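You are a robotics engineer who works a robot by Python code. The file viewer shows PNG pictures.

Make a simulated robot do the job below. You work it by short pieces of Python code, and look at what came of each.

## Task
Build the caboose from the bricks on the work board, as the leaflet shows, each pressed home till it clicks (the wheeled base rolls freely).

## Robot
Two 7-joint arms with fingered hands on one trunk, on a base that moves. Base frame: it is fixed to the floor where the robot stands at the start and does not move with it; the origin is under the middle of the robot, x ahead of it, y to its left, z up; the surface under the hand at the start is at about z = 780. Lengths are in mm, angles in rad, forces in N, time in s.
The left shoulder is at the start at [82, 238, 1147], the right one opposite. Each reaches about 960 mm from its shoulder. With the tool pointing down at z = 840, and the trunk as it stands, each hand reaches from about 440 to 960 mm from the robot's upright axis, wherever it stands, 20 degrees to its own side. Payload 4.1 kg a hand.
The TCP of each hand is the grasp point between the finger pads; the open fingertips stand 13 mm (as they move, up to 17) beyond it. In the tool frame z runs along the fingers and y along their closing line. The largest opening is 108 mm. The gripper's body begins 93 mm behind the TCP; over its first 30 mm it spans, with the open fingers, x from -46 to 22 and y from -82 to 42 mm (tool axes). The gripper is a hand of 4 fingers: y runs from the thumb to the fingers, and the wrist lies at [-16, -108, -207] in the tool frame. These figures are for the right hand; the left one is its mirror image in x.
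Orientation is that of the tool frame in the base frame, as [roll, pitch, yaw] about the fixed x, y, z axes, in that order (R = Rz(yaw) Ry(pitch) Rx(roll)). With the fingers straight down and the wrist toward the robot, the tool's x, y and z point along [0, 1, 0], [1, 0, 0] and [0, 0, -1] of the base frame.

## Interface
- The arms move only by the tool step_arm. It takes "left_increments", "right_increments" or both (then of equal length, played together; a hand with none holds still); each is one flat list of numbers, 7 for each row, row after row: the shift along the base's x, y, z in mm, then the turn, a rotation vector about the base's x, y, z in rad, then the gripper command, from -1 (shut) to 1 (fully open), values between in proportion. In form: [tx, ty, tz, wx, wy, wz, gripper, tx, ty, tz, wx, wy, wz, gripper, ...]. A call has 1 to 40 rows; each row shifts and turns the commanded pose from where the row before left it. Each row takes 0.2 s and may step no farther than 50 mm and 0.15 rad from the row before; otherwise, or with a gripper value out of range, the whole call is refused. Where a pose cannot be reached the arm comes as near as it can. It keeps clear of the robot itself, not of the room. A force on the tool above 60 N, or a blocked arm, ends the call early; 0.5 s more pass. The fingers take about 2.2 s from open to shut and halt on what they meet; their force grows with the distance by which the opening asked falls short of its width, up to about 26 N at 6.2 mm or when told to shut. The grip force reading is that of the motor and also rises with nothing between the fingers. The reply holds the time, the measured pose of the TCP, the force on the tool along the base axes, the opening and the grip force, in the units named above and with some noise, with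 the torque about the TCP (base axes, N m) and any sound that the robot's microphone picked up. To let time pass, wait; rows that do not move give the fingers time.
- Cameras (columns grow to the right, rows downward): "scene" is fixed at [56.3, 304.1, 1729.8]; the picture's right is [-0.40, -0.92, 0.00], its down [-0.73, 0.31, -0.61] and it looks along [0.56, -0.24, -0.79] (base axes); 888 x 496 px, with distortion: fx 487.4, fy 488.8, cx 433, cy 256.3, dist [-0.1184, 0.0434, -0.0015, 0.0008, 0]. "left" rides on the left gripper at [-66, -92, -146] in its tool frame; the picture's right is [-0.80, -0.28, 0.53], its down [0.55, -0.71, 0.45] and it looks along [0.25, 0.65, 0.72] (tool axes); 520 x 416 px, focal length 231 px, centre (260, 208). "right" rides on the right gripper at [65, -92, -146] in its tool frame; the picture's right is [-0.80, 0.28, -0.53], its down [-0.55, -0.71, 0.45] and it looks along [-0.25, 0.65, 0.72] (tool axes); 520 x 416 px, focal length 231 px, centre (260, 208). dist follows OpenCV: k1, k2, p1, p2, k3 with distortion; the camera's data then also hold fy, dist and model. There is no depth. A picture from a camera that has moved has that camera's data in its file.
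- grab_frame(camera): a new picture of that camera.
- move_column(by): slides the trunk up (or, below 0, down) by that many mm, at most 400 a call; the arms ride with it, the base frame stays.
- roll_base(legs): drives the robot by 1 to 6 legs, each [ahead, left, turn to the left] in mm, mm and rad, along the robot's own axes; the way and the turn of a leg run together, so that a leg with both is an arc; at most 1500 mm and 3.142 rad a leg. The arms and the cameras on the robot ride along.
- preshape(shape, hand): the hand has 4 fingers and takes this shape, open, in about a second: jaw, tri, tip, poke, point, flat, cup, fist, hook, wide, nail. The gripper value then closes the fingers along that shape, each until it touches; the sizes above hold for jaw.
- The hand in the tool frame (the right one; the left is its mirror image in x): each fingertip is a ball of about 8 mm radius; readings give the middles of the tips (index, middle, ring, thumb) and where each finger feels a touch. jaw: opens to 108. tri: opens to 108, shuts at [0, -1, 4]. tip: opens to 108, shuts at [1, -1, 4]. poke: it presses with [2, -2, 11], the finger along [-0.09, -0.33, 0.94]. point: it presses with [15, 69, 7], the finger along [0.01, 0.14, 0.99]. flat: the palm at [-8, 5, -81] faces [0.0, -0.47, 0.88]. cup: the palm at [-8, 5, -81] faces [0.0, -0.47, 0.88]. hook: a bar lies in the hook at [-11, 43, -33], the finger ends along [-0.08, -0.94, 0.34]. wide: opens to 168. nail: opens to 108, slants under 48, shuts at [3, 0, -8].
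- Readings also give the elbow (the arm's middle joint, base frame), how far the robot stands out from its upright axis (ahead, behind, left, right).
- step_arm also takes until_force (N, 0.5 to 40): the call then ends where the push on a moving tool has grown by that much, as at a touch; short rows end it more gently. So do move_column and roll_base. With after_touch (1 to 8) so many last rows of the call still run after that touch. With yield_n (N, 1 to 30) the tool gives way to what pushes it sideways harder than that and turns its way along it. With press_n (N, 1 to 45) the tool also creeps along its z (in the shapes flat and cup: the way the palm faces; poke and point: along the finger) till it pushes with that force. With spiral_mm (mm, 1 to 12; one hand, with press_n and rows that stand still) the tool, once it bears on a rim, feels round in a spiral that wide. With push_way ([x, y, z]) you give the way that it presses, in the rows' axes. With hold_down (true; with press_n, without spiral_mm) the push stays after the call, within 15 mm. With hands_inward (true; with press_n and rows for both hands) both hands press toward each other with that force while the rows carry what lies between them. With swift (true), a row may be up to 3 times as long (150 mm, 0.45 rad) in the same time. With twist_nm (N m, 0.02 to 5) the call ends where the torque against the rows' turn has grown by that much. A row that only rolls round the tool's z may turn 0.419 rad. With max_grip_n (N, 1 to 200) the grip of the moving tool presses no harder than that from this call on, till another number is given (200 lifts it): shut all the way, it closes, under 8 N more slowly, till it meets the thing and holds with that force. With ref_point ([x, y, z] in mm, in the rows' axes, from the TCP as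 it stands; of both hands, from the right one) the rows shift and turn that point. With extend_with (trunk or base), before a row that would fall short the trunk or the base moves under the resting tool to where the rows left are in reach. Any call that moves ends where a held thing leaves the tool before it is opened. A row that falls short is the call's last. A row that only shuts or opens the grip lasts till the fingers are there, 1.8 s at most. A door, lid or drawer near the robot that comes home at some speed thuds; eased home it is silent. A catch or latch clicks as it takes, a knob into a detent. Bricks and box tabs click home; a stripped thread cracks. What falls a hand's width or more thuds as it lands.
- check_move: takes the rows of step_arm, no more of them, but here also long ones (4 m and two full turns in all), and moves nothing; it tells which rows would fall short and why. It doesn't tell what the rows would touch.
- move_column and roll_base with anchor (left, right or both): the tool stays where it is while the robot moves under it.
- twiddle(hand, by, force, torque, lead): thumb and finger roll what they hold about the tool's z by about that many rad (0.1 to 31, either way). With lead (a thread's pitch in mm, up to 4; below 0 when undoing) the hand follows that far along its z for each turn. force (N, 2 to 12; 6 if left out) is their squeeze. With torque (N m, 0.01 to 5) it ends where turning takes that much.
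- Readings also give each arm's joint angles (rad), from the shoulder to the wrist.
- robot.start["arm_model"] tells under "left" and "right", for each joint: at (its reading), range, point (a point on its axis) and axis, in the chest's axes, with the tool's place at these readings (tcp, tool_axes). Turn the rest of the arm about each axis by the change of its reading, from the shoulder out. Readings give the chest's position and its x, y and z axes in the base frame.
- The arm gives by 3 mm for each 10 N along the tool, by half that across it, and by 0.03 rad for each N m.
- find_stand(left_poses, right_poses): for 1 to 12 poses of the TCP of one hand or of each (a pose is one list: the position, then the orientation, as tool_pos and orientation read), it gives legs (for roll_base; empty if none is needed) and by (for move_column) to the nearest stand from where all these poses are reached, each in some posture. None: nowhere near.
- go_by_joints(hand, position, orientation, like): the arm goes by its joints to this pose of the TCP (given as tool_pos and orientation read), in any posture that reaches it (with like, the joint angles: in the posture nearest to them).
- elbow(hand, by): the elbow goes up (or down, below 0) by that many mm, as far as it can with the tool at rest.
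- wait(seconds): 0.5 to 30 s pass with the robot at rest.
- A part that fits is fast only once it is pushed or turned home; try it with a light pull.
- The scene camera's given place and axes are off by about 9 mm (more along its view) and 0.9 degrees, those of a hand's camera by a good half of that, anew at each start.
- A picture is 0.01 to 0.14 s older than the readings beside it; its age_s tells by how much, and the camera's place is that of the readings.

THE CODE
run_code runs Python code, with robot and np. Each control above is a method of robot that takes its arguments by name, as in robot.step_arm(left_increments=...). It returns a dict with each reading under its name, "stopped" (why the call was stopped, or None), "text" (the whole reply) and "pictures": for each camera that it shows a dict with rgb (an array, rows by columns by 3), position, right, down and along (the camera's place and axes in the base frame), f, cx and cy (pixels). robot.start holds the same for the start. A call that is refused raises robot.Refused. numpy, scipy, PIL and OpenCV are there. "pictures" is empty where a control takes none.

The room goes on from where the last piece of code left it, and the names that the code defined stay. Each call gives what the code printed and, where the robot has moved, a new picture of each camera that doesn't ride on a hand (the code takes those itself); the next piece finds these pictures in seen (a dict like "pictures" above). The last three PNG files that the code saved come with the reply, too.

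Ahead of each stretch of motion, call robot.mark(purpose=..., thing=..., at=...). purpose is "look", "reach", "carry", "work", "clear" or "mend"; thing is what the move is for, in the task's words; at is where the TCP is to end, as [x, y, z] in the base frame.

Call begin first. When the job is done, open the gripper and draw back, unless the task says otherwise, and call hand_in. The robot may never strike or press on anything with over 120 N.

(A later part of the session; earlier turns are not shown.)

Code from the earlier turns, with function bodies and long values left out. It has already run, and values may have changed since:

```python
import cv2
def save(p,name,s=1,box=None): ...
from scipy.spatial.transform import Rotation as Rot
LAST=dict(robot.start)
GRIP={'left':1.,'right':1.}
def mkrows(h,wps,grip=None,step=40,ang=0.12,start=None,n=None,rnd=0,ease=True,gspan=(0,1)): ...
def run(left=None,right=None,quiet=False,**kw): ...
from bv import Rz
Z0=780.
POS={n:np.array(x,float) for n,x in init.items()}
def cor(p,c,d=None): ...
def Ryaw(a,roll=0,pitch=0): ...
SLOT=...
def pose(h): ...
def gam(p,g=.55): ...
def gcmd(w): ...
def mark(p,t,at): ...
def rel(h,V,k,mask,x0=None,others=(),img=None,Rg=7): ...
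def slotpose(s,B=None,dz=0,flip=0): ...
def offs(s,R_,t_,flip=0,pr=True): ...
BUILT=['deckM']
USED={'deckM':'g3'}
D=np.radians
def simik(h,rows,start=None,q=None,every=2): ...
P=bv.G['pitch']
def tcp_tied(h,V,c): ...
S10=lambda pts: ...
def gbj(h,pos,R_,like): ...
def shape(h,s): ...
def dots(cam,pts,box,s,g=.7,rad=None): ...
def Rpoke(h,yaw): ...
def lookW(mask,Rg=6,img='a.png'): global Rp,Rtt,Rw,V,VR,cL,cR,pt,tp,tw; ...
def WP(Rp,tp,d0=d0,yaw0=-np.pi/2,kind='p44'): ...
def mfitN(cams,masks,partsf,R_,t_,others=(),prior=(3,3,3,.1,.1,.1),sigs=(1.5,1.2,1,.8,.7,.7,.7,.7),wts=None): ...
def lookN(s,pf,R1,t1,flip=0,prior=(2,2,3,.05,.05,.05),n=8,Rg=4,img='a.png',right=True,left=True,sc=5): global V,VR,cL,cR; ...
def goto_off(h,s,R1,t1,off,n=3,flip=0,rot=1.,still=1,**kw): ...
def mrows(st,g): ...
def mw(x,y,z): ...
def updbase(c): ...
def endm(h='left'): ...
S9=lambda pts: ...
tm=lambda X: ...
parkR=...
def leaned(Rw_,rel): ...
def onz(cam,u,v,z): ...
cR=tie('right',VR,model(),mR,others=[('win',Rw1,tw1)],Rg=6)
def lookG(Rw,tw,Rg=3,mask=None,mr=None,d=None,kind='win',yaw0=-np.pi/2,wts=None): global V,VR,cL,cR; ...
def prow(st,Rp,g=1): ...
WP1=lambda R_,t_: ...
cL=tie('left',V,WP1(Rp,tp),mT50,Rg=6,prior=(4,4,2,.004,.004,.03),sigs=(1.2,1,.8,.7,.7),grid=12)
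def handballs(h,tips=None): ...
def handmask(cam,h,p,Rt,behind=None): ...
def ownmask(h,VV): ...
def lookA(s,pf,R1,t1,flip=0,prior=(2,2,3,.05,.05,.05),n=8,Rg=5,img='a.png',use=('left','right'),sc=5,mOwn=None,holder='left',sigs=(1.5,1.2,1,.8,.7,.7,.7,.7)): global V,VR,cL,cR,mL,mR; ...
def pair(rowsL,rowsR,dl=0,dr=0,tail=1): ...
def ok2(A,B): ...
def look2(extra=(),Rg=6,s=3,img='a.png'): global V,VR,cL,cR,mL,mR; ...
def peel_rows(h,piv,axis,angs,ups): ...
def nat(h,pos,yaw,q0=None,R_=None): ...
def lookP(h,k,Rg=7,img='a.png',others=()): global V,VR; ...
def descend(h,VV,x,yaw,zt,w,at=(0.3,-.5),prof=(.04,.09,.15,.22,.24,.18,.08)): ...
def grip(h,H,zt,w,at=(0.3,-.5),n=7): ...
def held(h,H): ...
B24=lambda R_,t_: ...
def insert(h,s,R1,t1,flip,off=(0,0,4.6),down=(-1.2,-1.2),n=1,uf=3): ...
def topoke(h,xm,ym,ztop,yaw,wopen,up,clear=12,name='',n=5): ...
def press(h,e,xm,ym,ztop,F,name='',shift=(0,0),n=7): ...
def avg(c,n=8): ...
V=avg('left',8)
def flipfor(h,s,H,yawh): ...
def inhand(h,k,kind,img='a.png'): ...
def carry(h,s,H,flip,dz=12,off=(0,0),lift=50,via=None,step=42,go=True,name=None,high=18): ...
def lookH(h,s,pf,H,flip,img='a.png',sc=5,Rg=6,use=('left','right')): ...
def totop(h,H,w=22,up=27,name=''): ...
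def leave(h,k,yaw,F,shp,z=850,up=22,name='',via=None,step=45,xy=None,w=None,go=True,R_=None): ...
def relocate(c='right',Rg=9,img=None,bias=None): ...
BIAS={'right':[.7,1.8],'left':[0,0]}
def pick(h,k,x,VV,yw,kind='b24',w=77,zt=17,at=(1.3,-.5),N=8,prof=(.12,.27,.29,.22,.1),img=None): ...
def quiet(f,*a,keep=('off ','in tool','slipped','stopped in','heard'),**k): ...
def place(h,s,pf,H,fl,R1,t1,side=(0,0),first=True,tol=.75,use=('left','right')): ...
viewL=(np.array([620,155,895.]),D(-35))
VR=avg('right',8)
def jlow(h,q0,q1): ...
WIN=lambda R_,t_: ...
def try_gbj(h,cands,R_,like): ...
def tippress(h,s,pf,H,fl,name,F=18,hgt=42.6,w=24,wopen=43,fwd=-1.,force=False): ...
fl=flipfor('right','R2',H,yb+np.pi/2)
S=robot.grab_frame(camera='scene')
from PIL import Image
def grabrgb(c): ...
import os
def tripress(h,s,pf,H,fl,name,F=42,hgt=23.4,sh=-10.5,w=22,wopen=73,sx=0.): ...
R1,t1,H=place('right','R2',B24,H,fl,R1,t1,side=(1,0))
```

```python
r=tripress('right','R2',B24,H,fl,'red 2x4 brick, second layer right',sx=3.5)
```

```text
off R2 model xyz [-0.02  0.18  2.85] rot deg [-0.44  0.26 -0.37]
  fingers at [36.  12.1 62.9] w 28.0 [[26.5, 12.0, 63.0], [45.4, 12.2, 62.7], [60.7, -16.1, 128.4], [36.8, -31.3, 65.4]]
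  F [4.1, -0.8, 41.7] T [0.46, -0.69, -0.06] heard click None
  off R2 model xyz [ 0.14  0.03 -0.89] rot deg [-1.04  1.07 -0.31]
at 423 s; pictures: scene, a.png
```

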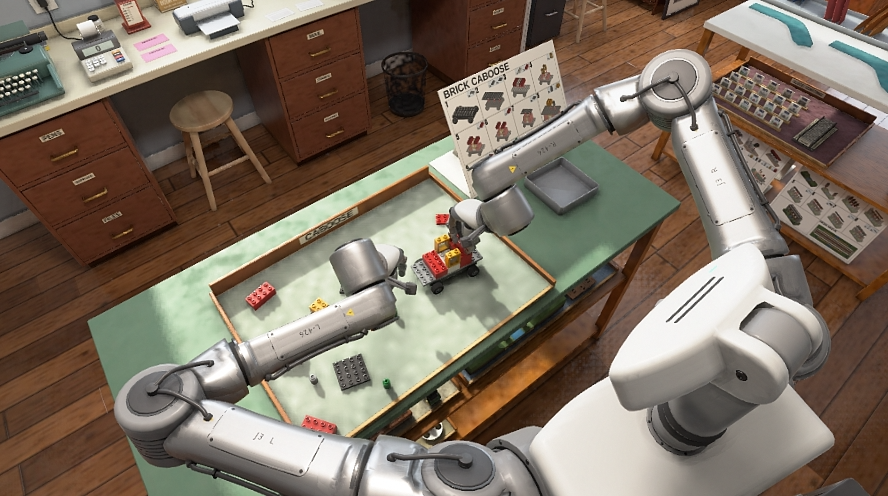

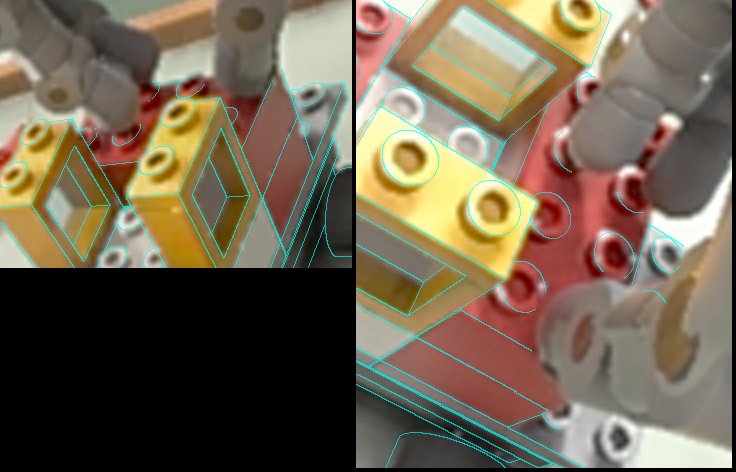

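```python
BUILT.append('R2');USED['R2']='r3'
import linecache
ks=[k for k in linecache.cache if not k.startswith('/')];print(len(ks),ks[:3],ks[-3:])
print(parkR,viewL)
pR,RR=pose('right');print(pR,LAST['right_joint angles'],LAST['left_joint angles'])
for k,yw in (('r5',-63),('r6',-111),('r4',-130)):
    for z in (850,806): nat('left',np.r_[POS[k][:2],z],yw,q0=LAST['left_joint angles'])
for s in ('L2','L3','R3'):
    p=mw(SLOT[s][1],0,SLOT[s][3]+17+25);nat('left',p,6.4)
for s,z in (('roofL',64+6.4+17+15),):
    for yw in (6,-20,-40,-83): nat('left',mw(-32,0,z),yw)
```

```text
275 ['code0', 'code1', 'code2'] ['code272', 'code273', 'code274']
(array([ 613., -289.,  919.]), array([[-0.29,  0.95,  0.08],
       [ 0.95,  0.27,  0.15],
       [ 0.13,  0.12, -0.98]]), array([ 0.72,  1.51, -0.75,  2.05, -1.88,  0.76, -2.54])) (array([620., 155., 895.]), np.float64(-0.6108652381980153))
[678.62 -32.35 883.71] [1.944, 0.644, -2.012, 1.782, -2.066, 0.834, -1.395] [1.127, 1.21, -1.286, 2.34, 0.887, -1.009, 0.941]
left [786. 431. 850.] -63 ('0.72', array([ 0.93,  1.01, -0.66,  1.13,  1.76, -1.29, -0.96]))
left [786. 431. 806.] -63 ('0.76', array([ 0.89,  0.96, -0.67,  1.07,  1.74, -1.25, -1.02]))
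left [613. 408. 850.] -111 ('0.43', array([ 0.74,  1.24, -0.65,  1.61,  2.04, -1.58, -1.47]))
left [613. 408. 806.] -111 ('0.48', array([ 0.71,  1.2 , -0.7 ,  1.57,  2.  , -1.53, -1.52]))
left [434. 391. 850.] -130 ('0.33', array([ 0.8 ,  1.66, -1.03,  2.18,  2.22, -1.3 , -1.71]))
left [434. 391. 806.] -130 ('0.36', array([ 0.7 ,  1.59, -1.02,  2.15,  2.13, -1.26, -1.73]))
left [683.  29. 889.] 6.4 ('0.24', array([ 1.08,  0.56, -1.12,  2.02,  0.59, -1.77,  1.57]))
left [683.  29. 908.] 6.4 ('0.22', array([ 1.12,  0.57, -1.11,  2.04,  0.63, -1.79,  1.57]))
left [690. -35. 908.] 6.4 ('0.21', array([ 1.18,  0.43, -1.14,  1.9 ,  0.63, -1.79,  1.6 ]))
left [683.  29. 924.] 6 ('0.22', array([ 1.15,  0.59, -1.1 ,  2.05,  0.67, -1.79,  1.58]))
left [683.  29. 924.] -20 ('0.43', array([ 1.01,  0.61, -0.93,  2.07,  0.7 , -1.58,  1.05]))
left [683.  29. 924.] -40 ('0.48', array([ 0.92,  0.57, -0.75,  2.03,  0.83, -1.5 ,  0.59]))
left [683.  29. 924.] -83 ('0.68', array([ 1.09,  0.71, -0.85,  1.83,  1.49, -1.24, -0.24]))
at 423 s; pictures: none, as the robot has not moved
```

```python
def backrows(h,F,dest,Rd,up=25,via=None,step=45,w=None):
    p,Rt=pose(h);d=(np.array(dest)-p)*[1,1,0];L=np.linalg.norm(d);d/=L;mid=Rot.from_matrix([Rt,Rd]).mean().as_matrix()
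    wps=[(p+[0,0,up]+d*3,Rt),(np.r_[(p+d*L*.4)[:2],max(p[2]+up+4,dest[2])] if via is None else np.array(via,float),mid),(np.array(dest,float),Rd)]
    first=np.array([[0,0,.55*F*.6,0,0,0,GRIP[h]],[0,0,.55*F*.4+up*.4,0,0,0,GRIP[h]]])
    rows=np.vstack([first,mkrows(h,wps,start=(p+[0,0,up*.4],Rt),step=step,ang=.14,rnd=1,grip=None if w is None else gcmd(w),gspan=(.3,.8))])
    simik(h,rows,every=0,start=(p+[0,0,-.55*F],Rt));return rows
rr=backrows('right',42,parkR[0],parkR[1],up=30)
rl=mkrows('left',[(np.r_[POS['r5'][:2],850],Ryaw(POS['r5'][2]))],grip=gcmd(86),step=45,ang=.14);simik('left',rl,every=0)
A,B=pair(rl,rr,tail=0);print(len(A),ok2(A,B))
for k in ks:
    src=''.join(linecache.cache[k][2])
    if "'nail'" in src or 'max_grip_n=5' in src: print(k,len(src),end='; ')
```

```text
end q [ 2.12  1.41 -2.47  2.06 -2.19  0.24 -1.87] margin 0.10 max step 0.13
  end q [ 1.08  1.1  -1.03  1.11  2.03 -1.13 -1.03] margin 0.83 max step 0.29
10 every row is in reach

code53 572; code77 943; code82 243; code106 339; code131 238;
at 423 s; pictures: scene
```

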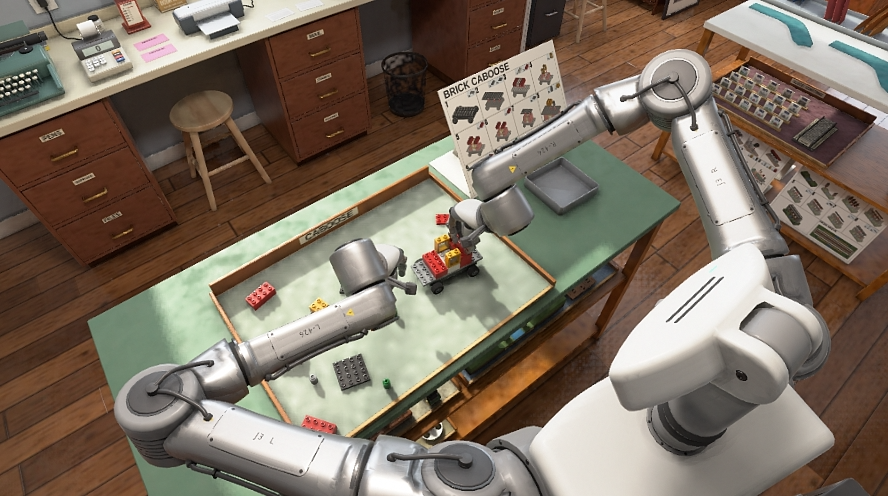

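```python
S=avg('scene',8);cs=cor(S,'scene')
im=S['rgb'];save(cv2.resize(im[270:460,190:420],None,fx=6,fy=6,interpolation=cv2.INTER_CUBIC),'a.png')
```

```text
at 423 s; pictures: a.png
```

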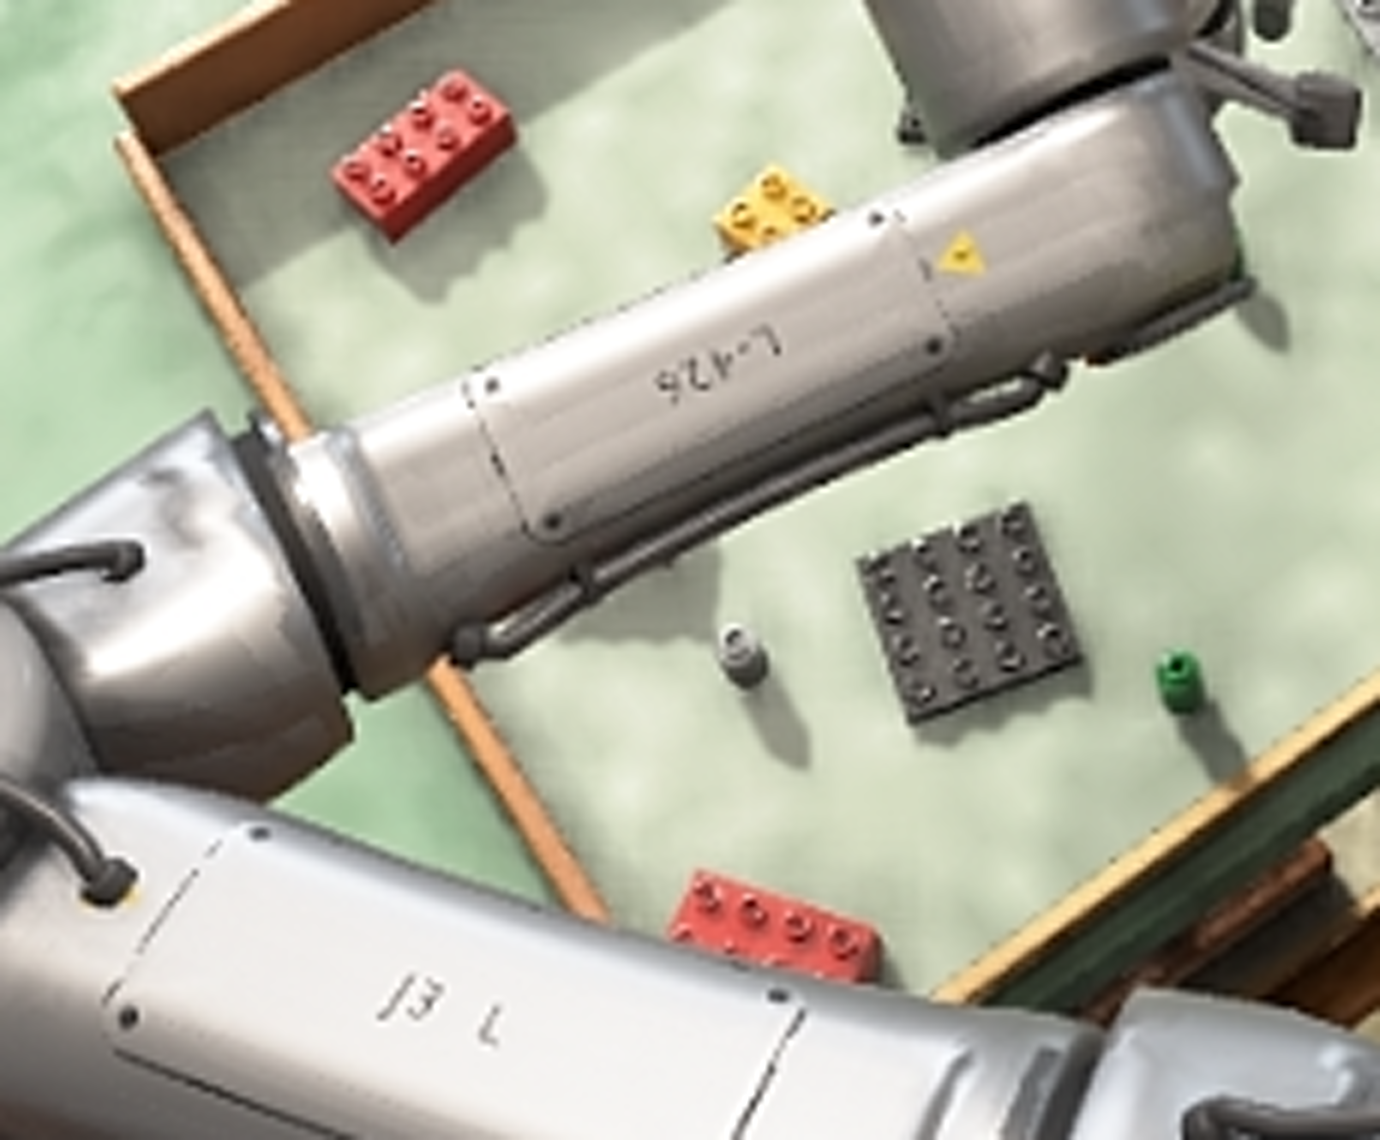

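```python
f=lambda u,v,z:onz(cs,190+(u+.5)/6-.5,270+(v+.5)/6-.5,z)
LW=np.array([f(160,160,Z0),f(310,425,Z0),f(460,660,Z0),f(610,905,Z0)]);print(LW)
for z in (Z0,Z0+10,Z0+20): print(z,f(135,140,z),f(597,905,z),f(940,1000,z),f(1378,680,z))
u=(LW[0]-LW[-1])[:2];u/=np.linalg.norm(u);nrm=np.array([u[1],-u[0]])
for k in ('r5','r6','r4'):
    c=POS[k][:2];ax=np.array([np.cos(POS[k][2]),np.sin(POS[k][2])])
    print(k,'centre to left rim',((c-LW[0][:2])@nrm).round(),'ends at 55',[((c+s*55*ax-LW[0][:2])@nrm).round() for s in(1,-1)])
```

```text
[[834.41 531.69 788.98]
 [693.15 496.62 788.98]
 [579.89 464.34 788.98]
 [474.38 436.9  788.98]]
788.9754248211399 [848.1  539.79 788.98] [476.04 440.94 788.98] [402.19 345.19 788.98] [448.37 172.66 788.98]
798.9754248211399 [839.79 537.29 798.98] [471.68 439.49 798.98] [398.61 344.76 798.98] [444.3  174.05 798.98]
808.9754248211399 [831.48 534.79 808.98] [467.32 438.04 808.98] [395.03 344.32 808.98] [440.24 175.45 808.98]
r5 centre to left rim 85.0 ends at 55 [np.float64(139.0), np.float64(32.0)]
r6 centre to left rim 63.0 ends at 55 [np.float64(108.0), np.float64(18.0)]
r4 centre to left rim 34.0 ends at 55 [np.float64(66.0), np.float64(3.0)]
at 423 s; pictures: none, as the robot has not moved
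```

```python
mark('reach','red 2x4 brick',np.r_[POS['r5'][:2],806])
r=run(left=A,right=B);print(LAST['left_joint angles'],LAST['right_joint angles'])
x,VV=lookP('left','r5')
```

```text
t 425.8 stopped: None
  left pos [790.0, 428.2, 850.7] ori [3.139, -0.002, 0.473] F [-0.9, -0.8, 0.1] T [-0.03, -0.02, -0.03] w 87.4 gf 0.0
  right pos [610.6, -292.4, 923.6] ori [3.051, -0.111, 1.862] F [-0.7, 0.3, 0.2] T [0.03, -0.03, 0.01] w 23.6 gf 0.1
   left joints allow a turn about the tool's z of : [0.524, -0.698]
   right joints allow a turn about the tool's z of : [5.934, 0.0]
[1.108, 1.119, -1.086, 1.122, 2.073, -1.1, -1.038] [1.934, 1.525, -2.224, 2.049, -1.904, 0.361, -2.262]
   r5 [786.94 430.  ] -62.9 coarse [-1. -1.] 0.63/0.25 sc 24 in tool [-0.53 -2.68 60.14]
at 426 s; pictures: scene, a.png
```

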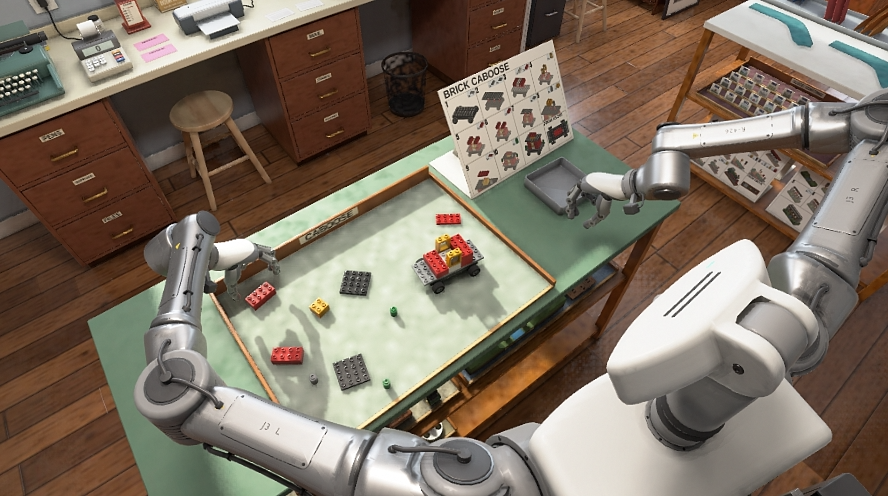

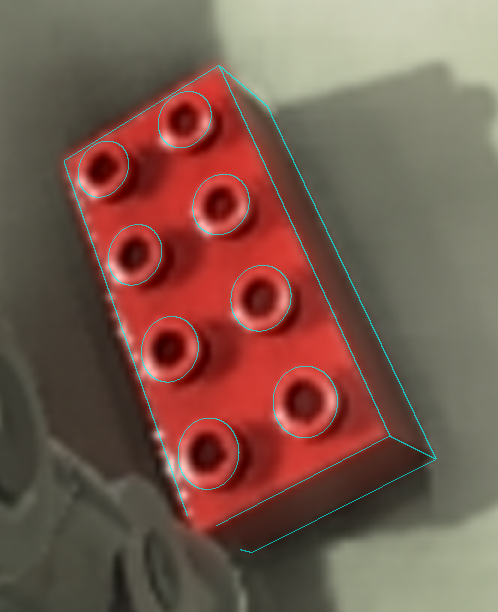

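```python
H,R1,t1=pick('left','r5',x,VV,x[2],'b24',img='a.png')
print(H[1])
quiet(relocate,'right',img='b.png',keep=('base',))
```

```text
yaw -62.9
   r5 [788.16 430.04] -62.8 coarse [-1.  0.] 0.56/0.25 sc 20 in tool [ 0.59  0.93 19.51]
  mfit d [ 0.13 -0.06 -0.28  0.06  0.08  0.02] sd [0.16 0.12 0.17 0.22 0.24 0.12] sc [20] last 0.03
  world [788.29 429.98 788.69] [ -0.05   0.09 -62.81] in tool [ 0.67  1.04 19.8 ] tilt about tool x,y [0.25 0.02]
t 428.8 stopped: None
  left pos [786.5, 430.8, 806.3] ori [3.139, 0.003, 0.474] F [-0.4, 0.4, -0.2] T [-0.06, 0.02, 0.0] w 59.7 gf 8.0
   left_mean force : [0.02, -0.1, 0.13]
   left_touch : [[-10.0, 29.9, 4.2], [9.3, 31.2, 3.7], None, [3.7, -32.3, 3.5]]
   right_mean force : [0.18, 0.28, 0.3]
   left joints allow a turn about the tool's z of : [0.349, -0.524]
[[-9.7, 37.6, 4.6], [9.8, 37.3, 4.0], [27.4, -7.9, -62.6], [4.5, -38.1, 3.2]]
   r5 [787.83 428.68] -63.7 coarse [ 0. -2.] 0.43/0.17 sc 21 in tool [ 2.19  0.8  18.32]
  mfit d [ 0.28 -0.27 -0.13 -0.45 -0.4  -0.09] sd [0.22 0.17 0.22 0.31 0.34 0.19] sc [20] last 0.12
  world [788.11 428.42 788.84] [  0.16  -0.57 -63.76] in tool [ 2.32  1.17 18.45] tilt about tool x,y [-0.49  0.2 ]
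[ 2.32  1.17 18.45]
  base [686.48   2.97] -84.0
  base [686.48   3.01] -84.0
at 429 s; pictures: scene, a.png, b.png
```

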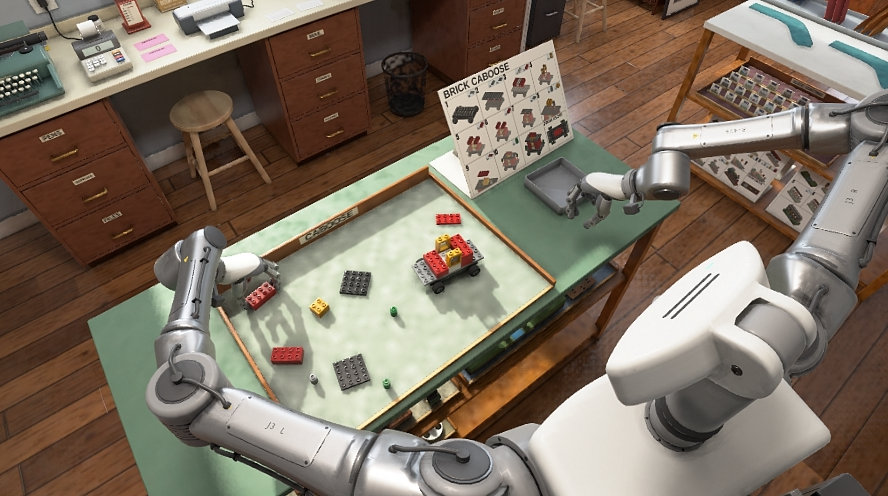

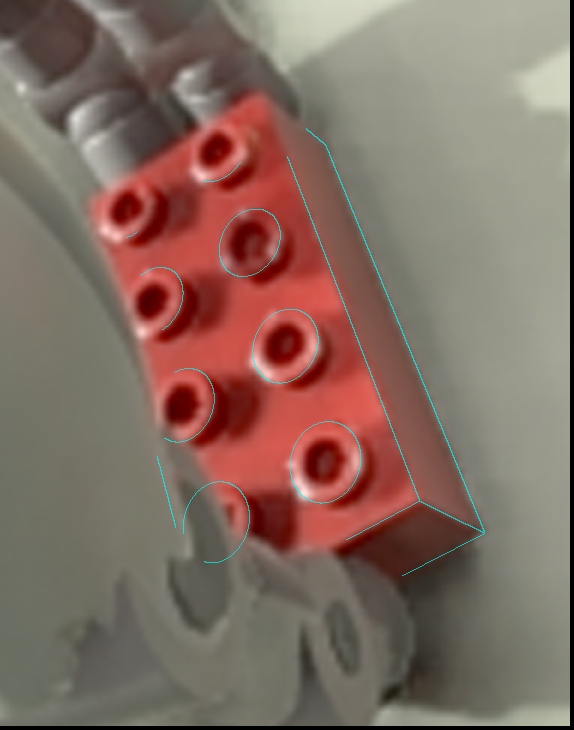

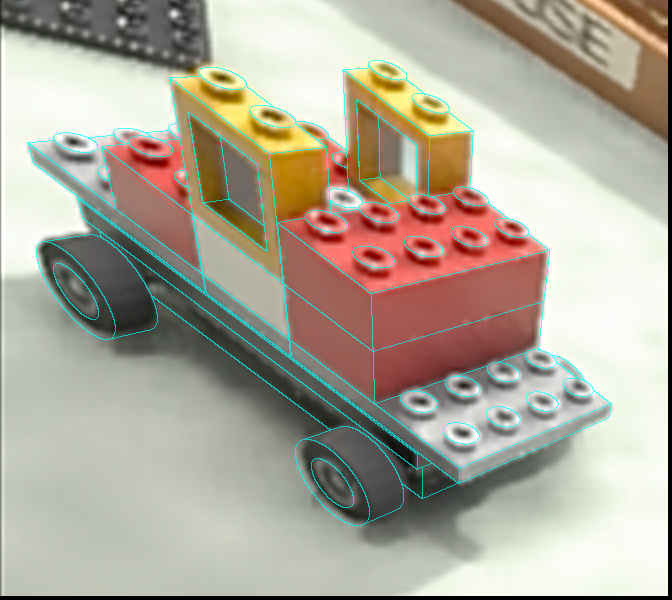

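```python
print(BIAS,POS['base'])
fl=flipfor('left','L2',H,D(6))
rows=carry('left','L2',H,fl,dz=13,off=(-10,0),lift=55,name='red 2x4 brick, second layer left',high=16)
R1,t1,H=quiet(lookH,'left','L2',B24,H,fl,sc=4)
```

```text
{'right': [0.7, 1.8], 'left': [0, 0]} [685.78   1.21  -1.47]
yaw -63.0 -> 7.0 rows 16 ok True
  end q [ 1.22  0.68 -1.32  2.07  0.69 -1.63  1.74] margin 0.38 max step 0.38
t 433.2 stopped: None
  left pos [681.5, 41.2, 877.5] ori [-3.131, 0.008, 1.69] F [-0.8, 1.6, -0.1] T [0.03, 0.0, -0.01] w 59.0 gf 7.6
   left_touch : [[-9.0, 31.0, 4.2], [8.9, 30.8, 4.1], None, [4.2, -32.9, 2.6]]
   left joints allow a turn about the tool's z of : [4.363, -1.396]
  q [1.292, 0.716, -1.41, 2.075, 0.723, -1.555, 1.799]
  off L2 model xyz [-9.46  0.09 12.92] rot deg [-1.22 -0.53  0.72]
  in tool [ 2.3  -0.18 18.11] was [ 2.32  1.17 18.45]
at 433 s; pictures: scene, a.png
```

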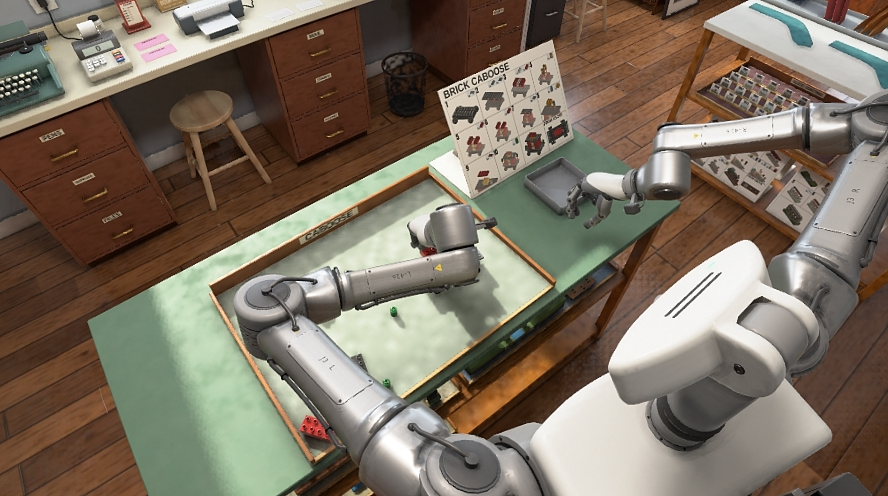

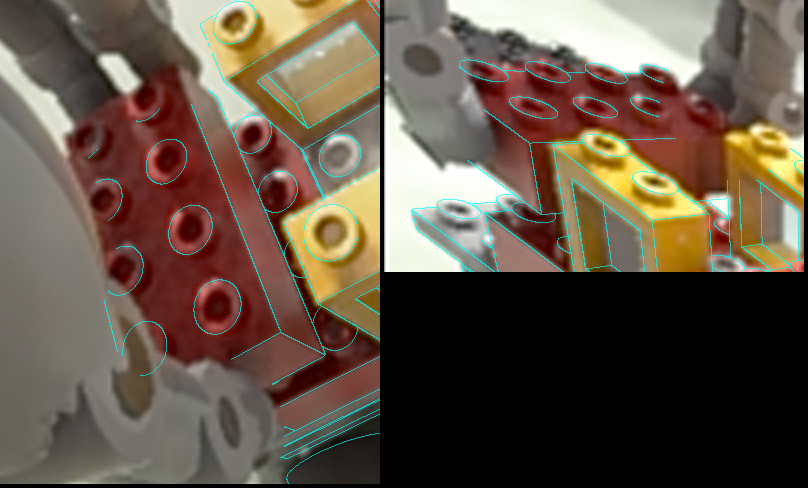

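```python
R1,t1,H=place('left','L2',B24,H,fl,R1,t1,side=(-1,0))
```

```text
off L2 model xyz [-0.91 -0.56  5.91] rot deg [-0.16  0.16  0.22]
  in tool [ 1.88 -1.   17.09] was [ 2.3  -0.18 18.11]
   F [0.3, 0.4, 1.9]
  off L2 model xyz [-0.18  0.08  3.07] rot deg [-0.35 -0.21  0.03]
  in tool [ 2.1  -0.56 17.58] was [ 1.88 -1.   17.09]
in the lead-in
at 436 s; pictures: scene, a.png
```

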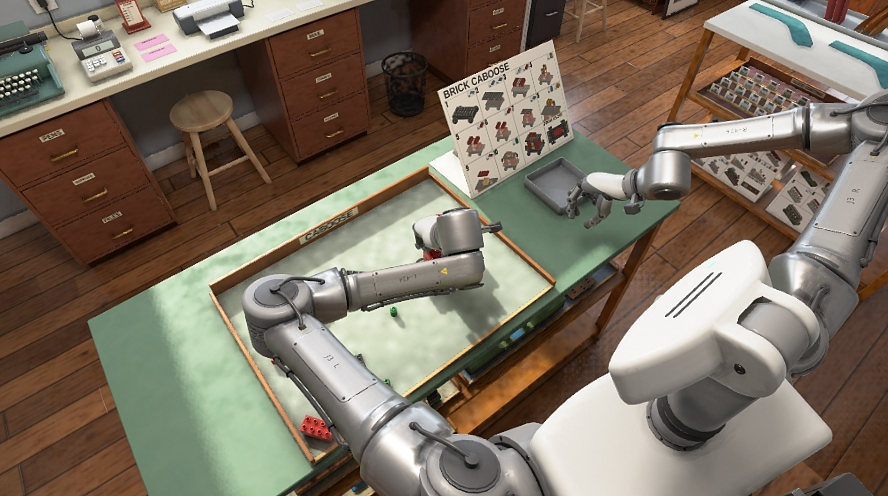

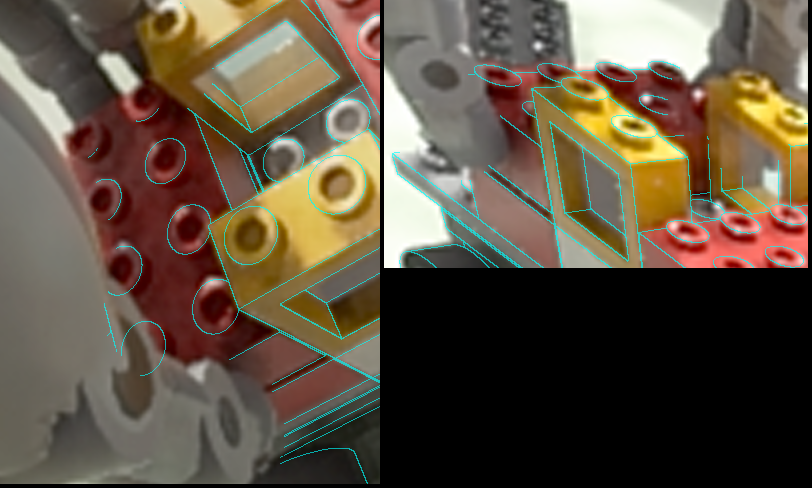

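```python
r=tripress('left','L2',B24,H,fl,'red 2x4 brick, second layer left',sx=-3.5)
```

```text
off L2 model xyz [-0.18  0.02  3.01] rot deg [-0.26 -0.94 -0.31]
  fingers at [-35.4   7.9  66. ] w 27.3 [[-26.3, 7.8, 65.9], [-44.4, 8.0, 66.1], [-61.9, -21.5, 131.3], [-36.5, -35.2, 67.2]]
  F [-0.7, -0.1, 41.4] T [-0.19, -0.64, -0.01] heard click None
  off L2 model xyz [-0.1   0.24 -0.91] rot deg [-0.72 -1.58 -0.45]
at 440 s; pictures: scene, a.png
```

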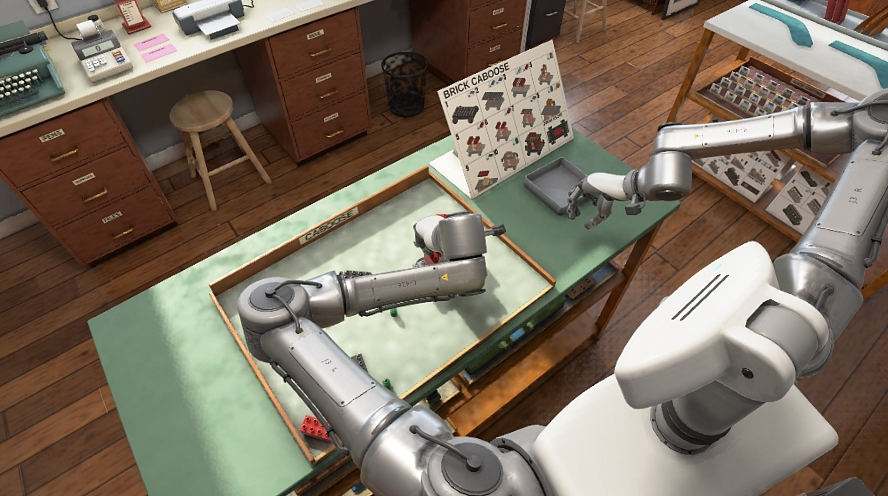

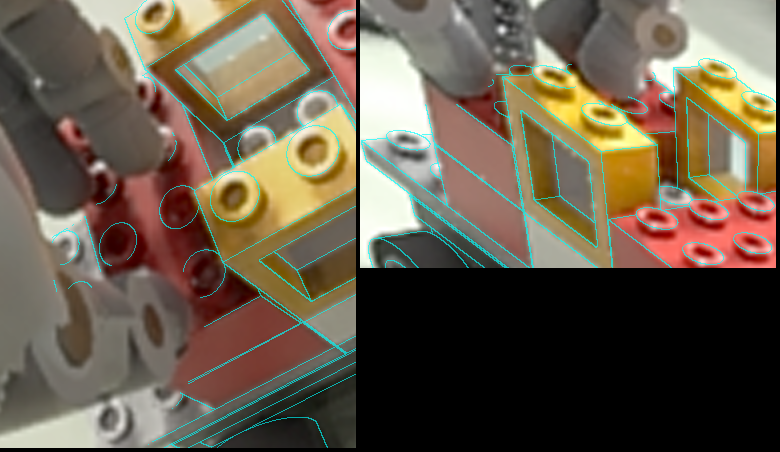

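```python
BUILT.append('L2');USED['L2']='r5'
for z in (850,806):
    for yw in (-40,-130): nat('left',np.r_[POS['r4'][:2],z],yw)
rows=leave('left','r4',D(-40),42,'tri',z=855,up=30,w=56,go=False)
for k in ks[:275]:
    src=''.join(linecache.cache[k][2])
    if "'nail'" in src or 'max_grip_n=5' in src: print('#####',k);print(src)
```

```text
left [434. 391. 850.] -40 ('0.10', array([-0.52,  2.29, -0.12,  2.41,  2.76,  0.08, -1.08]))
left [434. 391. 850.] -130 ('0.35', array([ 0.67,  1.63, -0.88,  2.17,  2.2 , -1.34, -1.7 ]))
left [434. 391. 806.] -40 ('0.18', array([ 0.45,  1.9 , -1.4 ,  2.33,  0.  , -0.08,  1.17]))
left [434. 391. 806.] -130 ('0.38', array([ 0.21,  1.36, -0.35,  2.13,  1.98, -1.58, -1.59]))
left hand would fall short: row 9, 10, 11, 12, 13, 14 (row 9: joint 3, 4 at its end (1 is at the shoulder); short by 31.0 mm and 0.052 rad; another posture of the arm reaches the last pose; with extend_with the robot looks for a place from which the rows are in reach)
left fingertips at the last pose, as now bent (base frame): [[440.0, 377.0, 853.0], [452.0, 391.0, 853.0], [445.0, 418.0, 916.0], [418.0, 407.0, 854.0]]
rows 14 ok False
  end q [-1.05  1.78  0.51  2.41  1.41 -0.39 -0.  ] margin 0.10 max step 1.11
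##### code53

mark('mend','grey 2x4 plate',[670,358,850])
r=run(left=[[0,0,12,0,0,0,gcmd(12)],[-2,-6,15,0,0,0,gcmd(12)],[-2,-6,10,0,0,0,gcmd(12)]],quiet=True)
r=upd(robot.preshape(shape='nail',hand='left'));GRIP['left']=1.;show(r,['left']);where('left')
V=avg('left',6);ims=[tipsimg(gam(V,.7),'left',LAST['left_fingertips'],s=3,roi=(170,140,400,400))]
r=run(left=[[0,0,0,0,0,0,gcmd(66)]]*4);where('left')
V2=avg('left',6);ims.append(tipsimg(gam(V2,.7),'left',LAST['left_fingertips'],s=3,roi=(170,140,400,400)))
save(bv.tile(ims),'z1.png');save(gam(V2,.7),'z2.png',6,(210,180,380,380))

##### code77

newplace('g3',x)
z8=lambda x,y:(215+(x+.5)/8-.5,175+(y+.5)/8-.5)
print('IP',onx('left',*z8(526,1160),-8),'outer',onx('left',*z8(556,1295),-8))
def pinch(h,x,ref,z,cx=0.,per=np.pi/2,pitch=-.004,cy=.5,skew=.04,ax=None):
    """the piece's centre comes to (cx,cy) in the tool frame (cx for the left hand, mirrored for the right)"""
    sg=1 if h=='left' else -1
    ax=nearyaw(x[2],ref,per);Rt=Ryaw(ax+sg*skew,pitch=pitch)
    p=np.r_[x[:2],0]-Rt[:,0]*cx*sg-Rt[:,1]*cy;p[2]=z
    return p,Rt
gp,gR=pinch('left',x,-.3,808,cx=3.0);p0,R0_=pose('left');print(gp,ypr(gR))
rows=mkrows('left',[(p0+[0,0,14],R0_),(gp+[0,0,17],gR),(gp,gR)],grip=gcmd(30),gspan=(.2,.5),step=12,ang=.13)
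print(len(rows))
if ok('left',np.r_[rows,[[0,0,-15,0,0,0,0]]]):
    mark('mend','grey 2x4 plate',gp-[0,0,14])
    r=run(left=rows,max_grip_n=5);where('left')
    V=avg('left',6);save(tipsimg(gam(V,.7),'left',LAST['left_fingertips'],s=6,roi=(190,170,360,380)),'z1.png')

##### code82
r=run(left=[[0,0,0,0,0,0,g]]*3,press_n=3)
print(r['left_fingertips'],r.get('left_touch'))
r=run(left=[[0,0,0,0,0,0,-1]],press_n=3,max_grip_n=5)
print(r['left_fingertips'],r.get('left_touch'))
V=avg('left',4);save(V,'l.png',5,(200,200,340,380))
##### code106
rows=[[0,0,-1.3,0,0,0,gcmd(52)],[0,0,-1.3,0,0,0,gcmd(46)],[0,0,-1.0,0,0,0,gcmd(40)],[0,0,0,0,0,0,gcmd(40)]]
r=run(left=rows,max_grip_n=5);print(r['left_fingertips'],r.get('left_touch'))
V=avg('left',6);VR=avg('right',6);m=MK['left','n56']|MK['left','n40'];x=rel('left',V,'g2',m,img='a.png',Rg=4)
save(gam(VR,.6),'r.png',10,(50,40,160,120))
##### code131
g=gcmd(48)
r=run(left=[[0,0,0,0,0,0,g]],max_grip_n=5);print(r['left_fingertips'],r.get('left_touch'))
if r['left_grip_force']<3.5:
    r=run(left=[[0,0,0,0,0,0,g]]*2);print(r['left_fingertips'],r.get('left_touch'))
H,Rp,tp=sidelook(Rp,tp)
at 440 s; pictures: scene
```

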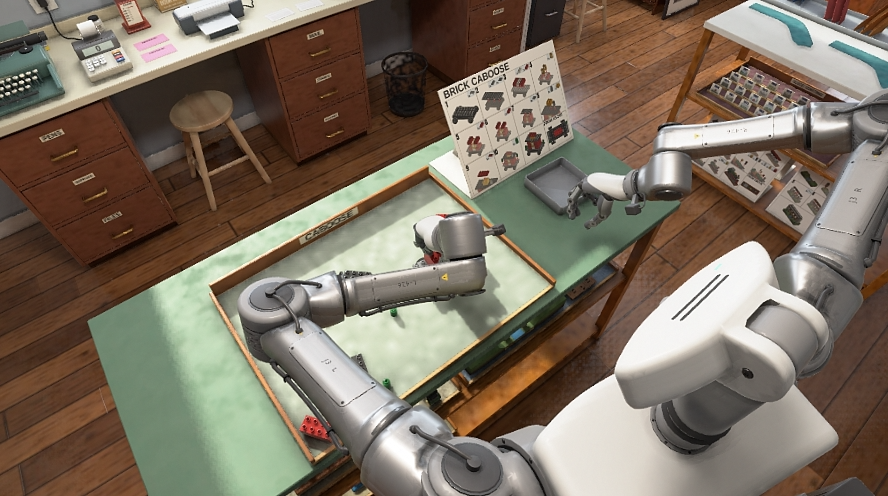

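```python
leave('left','r6',POS['r6'][2],42,'tri',z=850,up=30,w=84,name='red 2x4 brick')
x,VV=lookP('left','r6')
save(gam(VV,.8),'l.png',2)
```

```text
rows 18 ok True
  end q [ 1.06  1.35 -1.17  1.58  2.26 -1.37 -1.62] margin 0.61 max step 0.39
t 445.1 stopped: None
  left pos [611.9, 410.7, 850.8] ori [-3.109, -0.012, -0.362] F [-0.4, -0.5, 0.1] T [0.02, 0.02, -0.02] w 82.9 gf 0.1
   left joints allow a turn about the tool's z of : [1.92, -1.047]
  q [1.105, 1.391, -1.253, 1.637, 2.251, -1.302, -1.62]
   r6 [612.12 406.33] -112.1 coarse [-1. -1.] 0.45/0.20 sc 21 in tool [ 1.53  4.8  60.79]
at 445 s; pictures: scene, a.png, l.png
```

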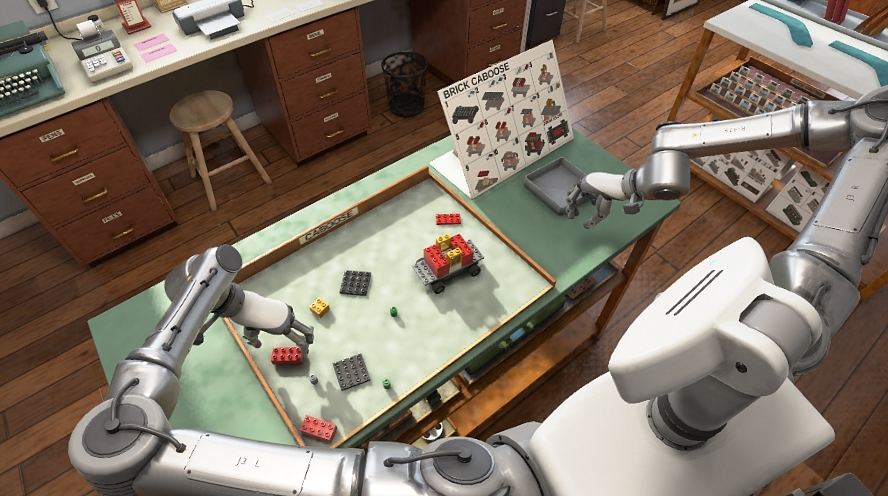

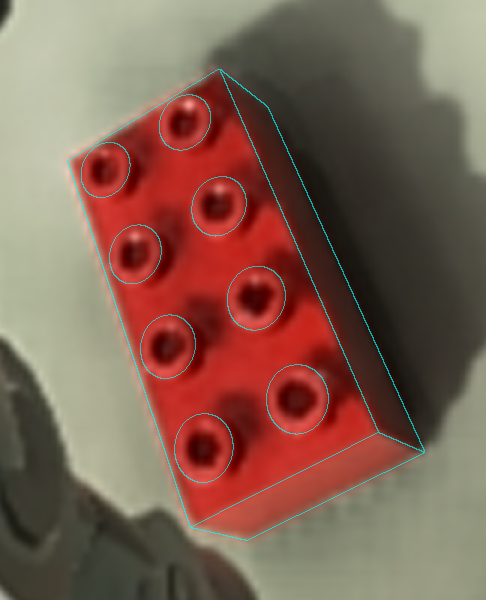

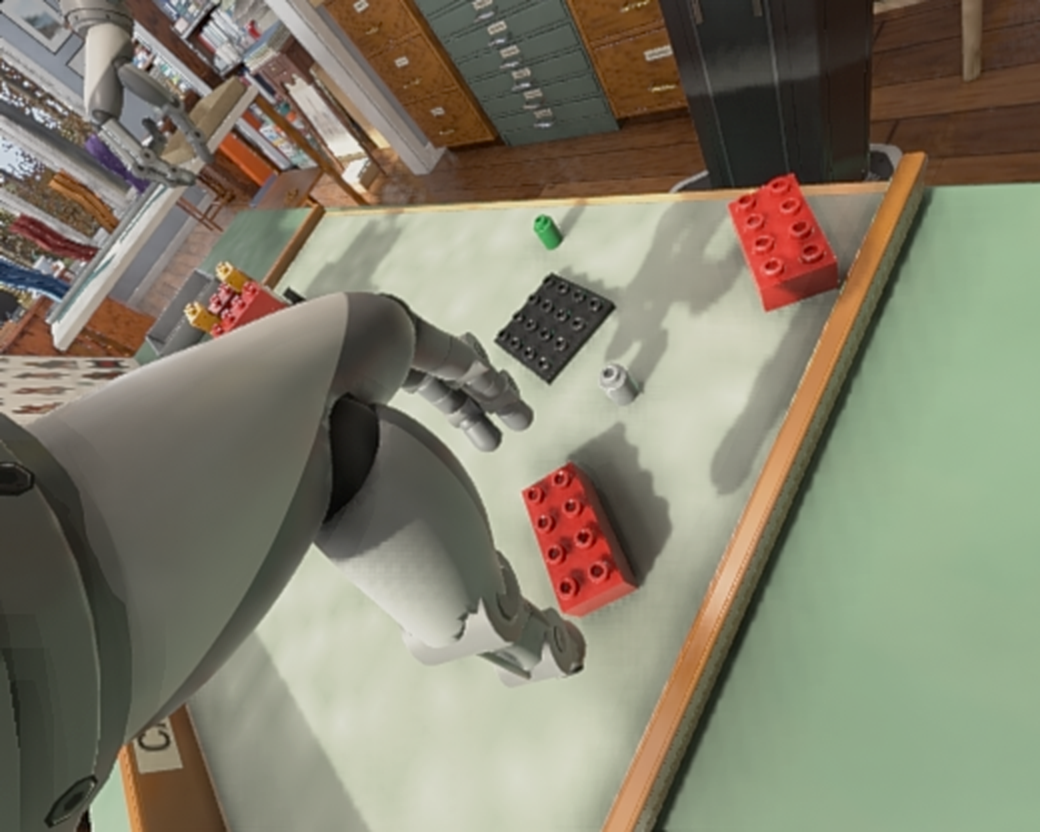

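```python
V6=VV;m=ownmask('left',VV)
for k in ('r4','k2','ch','gr2'):
    try: xx=rel('left',VV,k,m,Rg=5);POS[k]=xx
    except Exception as e: print(k,e)
S=avg('scene',8);cs=cor(S,'scene');c=cor(VV,'left')
save(cv2.resize(S['rgb'][330:470,230:370],None,fx=8,fy=8,interpolation=cv2.INTER_CUBIC),'a.png')
save(cv2.resize(VV['rgb'][60:220,340:480],None,fx=7,fy=7,interpolation=cv2.INTER_CUBIC),'b.png')
```

```text
r4 [435.04 388.44] -130.3 coarse [-3.  0.] 0.51/0.24 sc 18 in tool [-157.55   84.48   56.35]
   k2 [527.75 291.85] -91.3 coarse [-2.  0.] 0.56/0.31 sc 16 in tool [-36.53 141.73  55.89]
   ch [539.12 369.06] 0.0 coarse [-2.  0.] 0.63/0.43 sc 21 in tool [-53.4   65.57  58.17]
   gr2 [470.82 234.34] 0.0 coarse [-1.  0.] 0.68/0.40 sc 19 in tool [-69.24 215.7   53.11]
at 445 s; pictures: a.png, b.png
```

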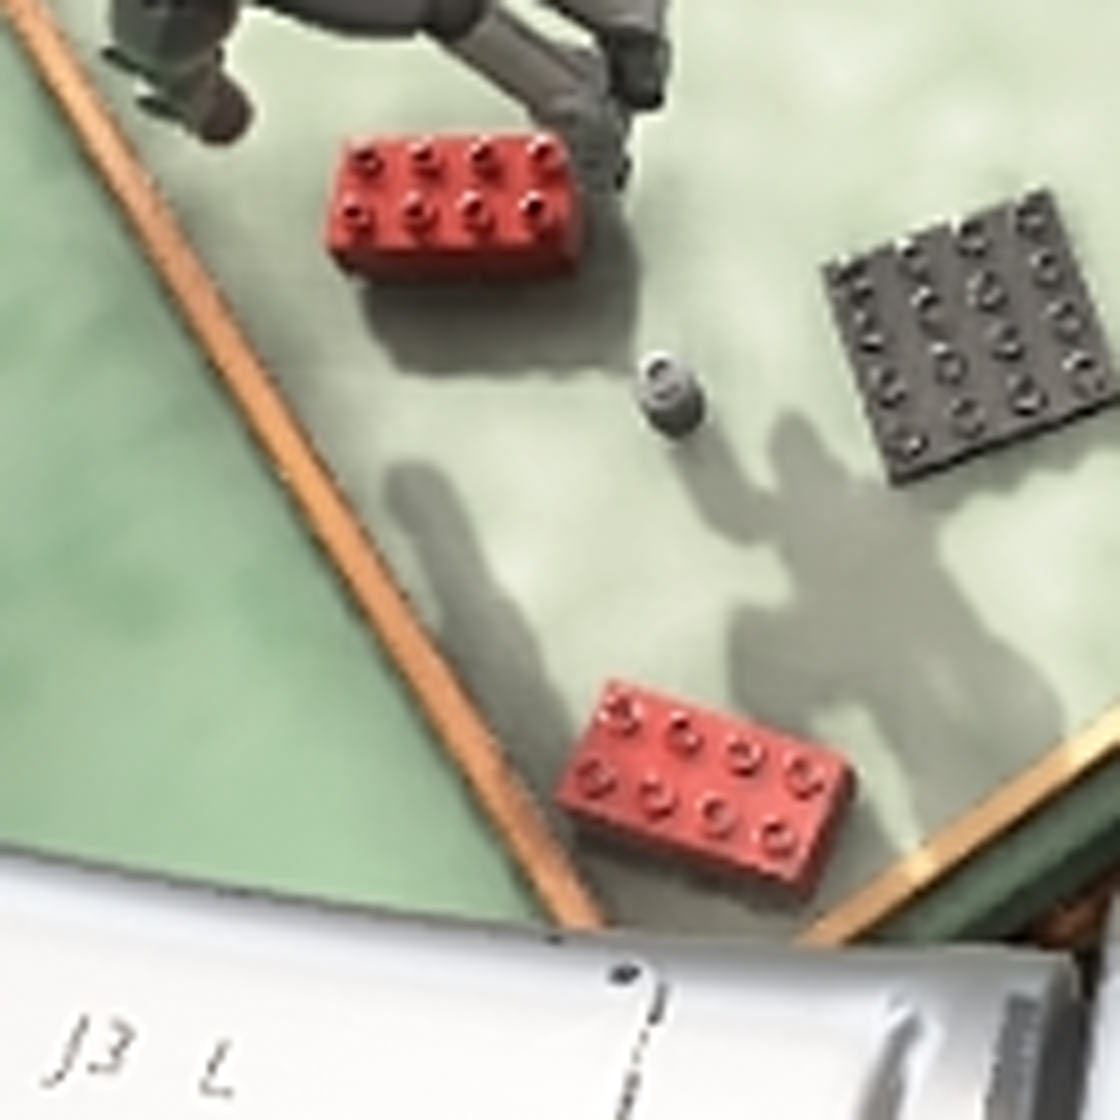

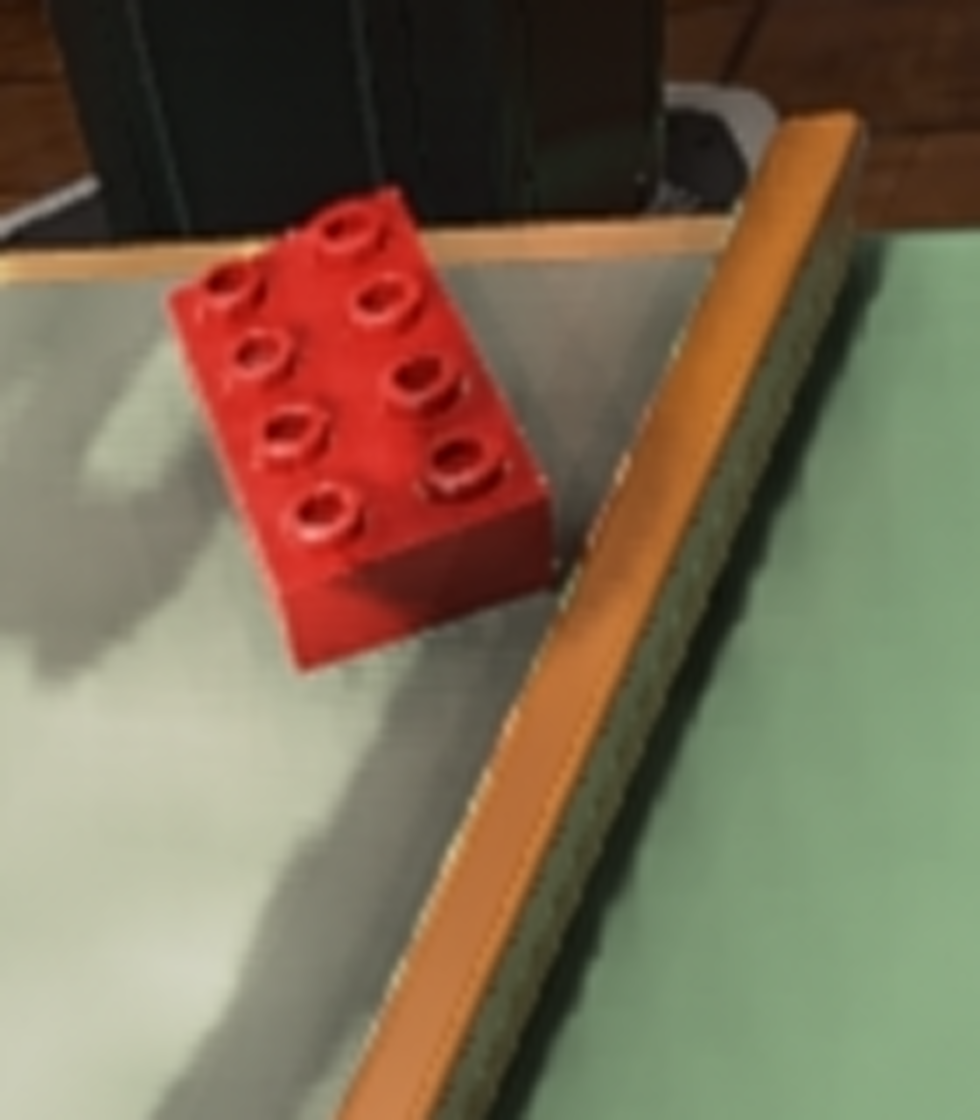

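```python
fs=lambda u,v,z:onz(cs,230+(u+.5)/8-.5,330+(v+.5)/8-.5,z)
fh=lambda u,v,z:onz(c,340+(u+.5)/7-.5,60+(v+.5)/7-.5,z)
def dist_line(p,a,b):
    u=(b-a)[:2];u/=np.linalg.norm(u);return (p-a)[:2]@np.array([u[1],-u[0]])
c4=np.r_[POS['r4'][:2],0];c6=np.r_[POS['r6'][:2],0]
print('scene bias at r4',rel('scene',S,'r4',None,Rg=3)[:2]-POS['r4'][:2])
for dz in (0,10,15,20,25):
    z=Z0+dz
    a,b=fs(607,925,z),fs(42,0,z);a2,b2=fh(782,120,z),fh(333,1118,z)
    print(dz,'scene: r4 %.1f r6 %.1f'%(dist_line(c4,a,b),dist_line(c6,a,b)),' hand: r4 %.1f r6 %.1f'%(dist_line(c4,a2,b2),dist_line(c6,a2,b2)),a2,b2)
for dz in (0,3): print('front',fh(720,250,Z0+dz),fh(0,283,Z0+dz))
```

```text
r4 [434.52 390.64] -130.6 coarse [-1.  1.] 0.45/0.28 sc 23 
scene bias at r4 [-0.52  2.2 ]
0 scene: r4 39.0 r6 66.7  hand: r4 33.0 r6 60.3 [365.3  404.43 788.98] [520.65 444.82 788.98]
10 scene: r4 38.7 r6 66.4  hand: r4 35.4 r6 62.7 [375.44 409.56 798.98] [523.48 448.05 798.98]
15 scene: r4 38.5 r6 66.3  hand: r4 36.6 r6 63.9 [380.5  412.13 803.98] [524.89 449.66 803.98]
20 scene: r4 38.4 r6 66.1  hand: r4 37.9 r6 65.1 [385.57 414.69 808.98] [526.31 451.28 808.98]
25 scene: r4 38.2 r6 66.0  hand: r4 39.1 r6 66.3 [390.63 417.25 813.98] [527.72 452.89 813.98]
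front [387.72 409.84 788.98] [415.7  307.15 788.98]
front [390.45 411.31 791.98] [418.03 310.06 791.98]
at 445 s; pictures: none, as the robot has not moved
```

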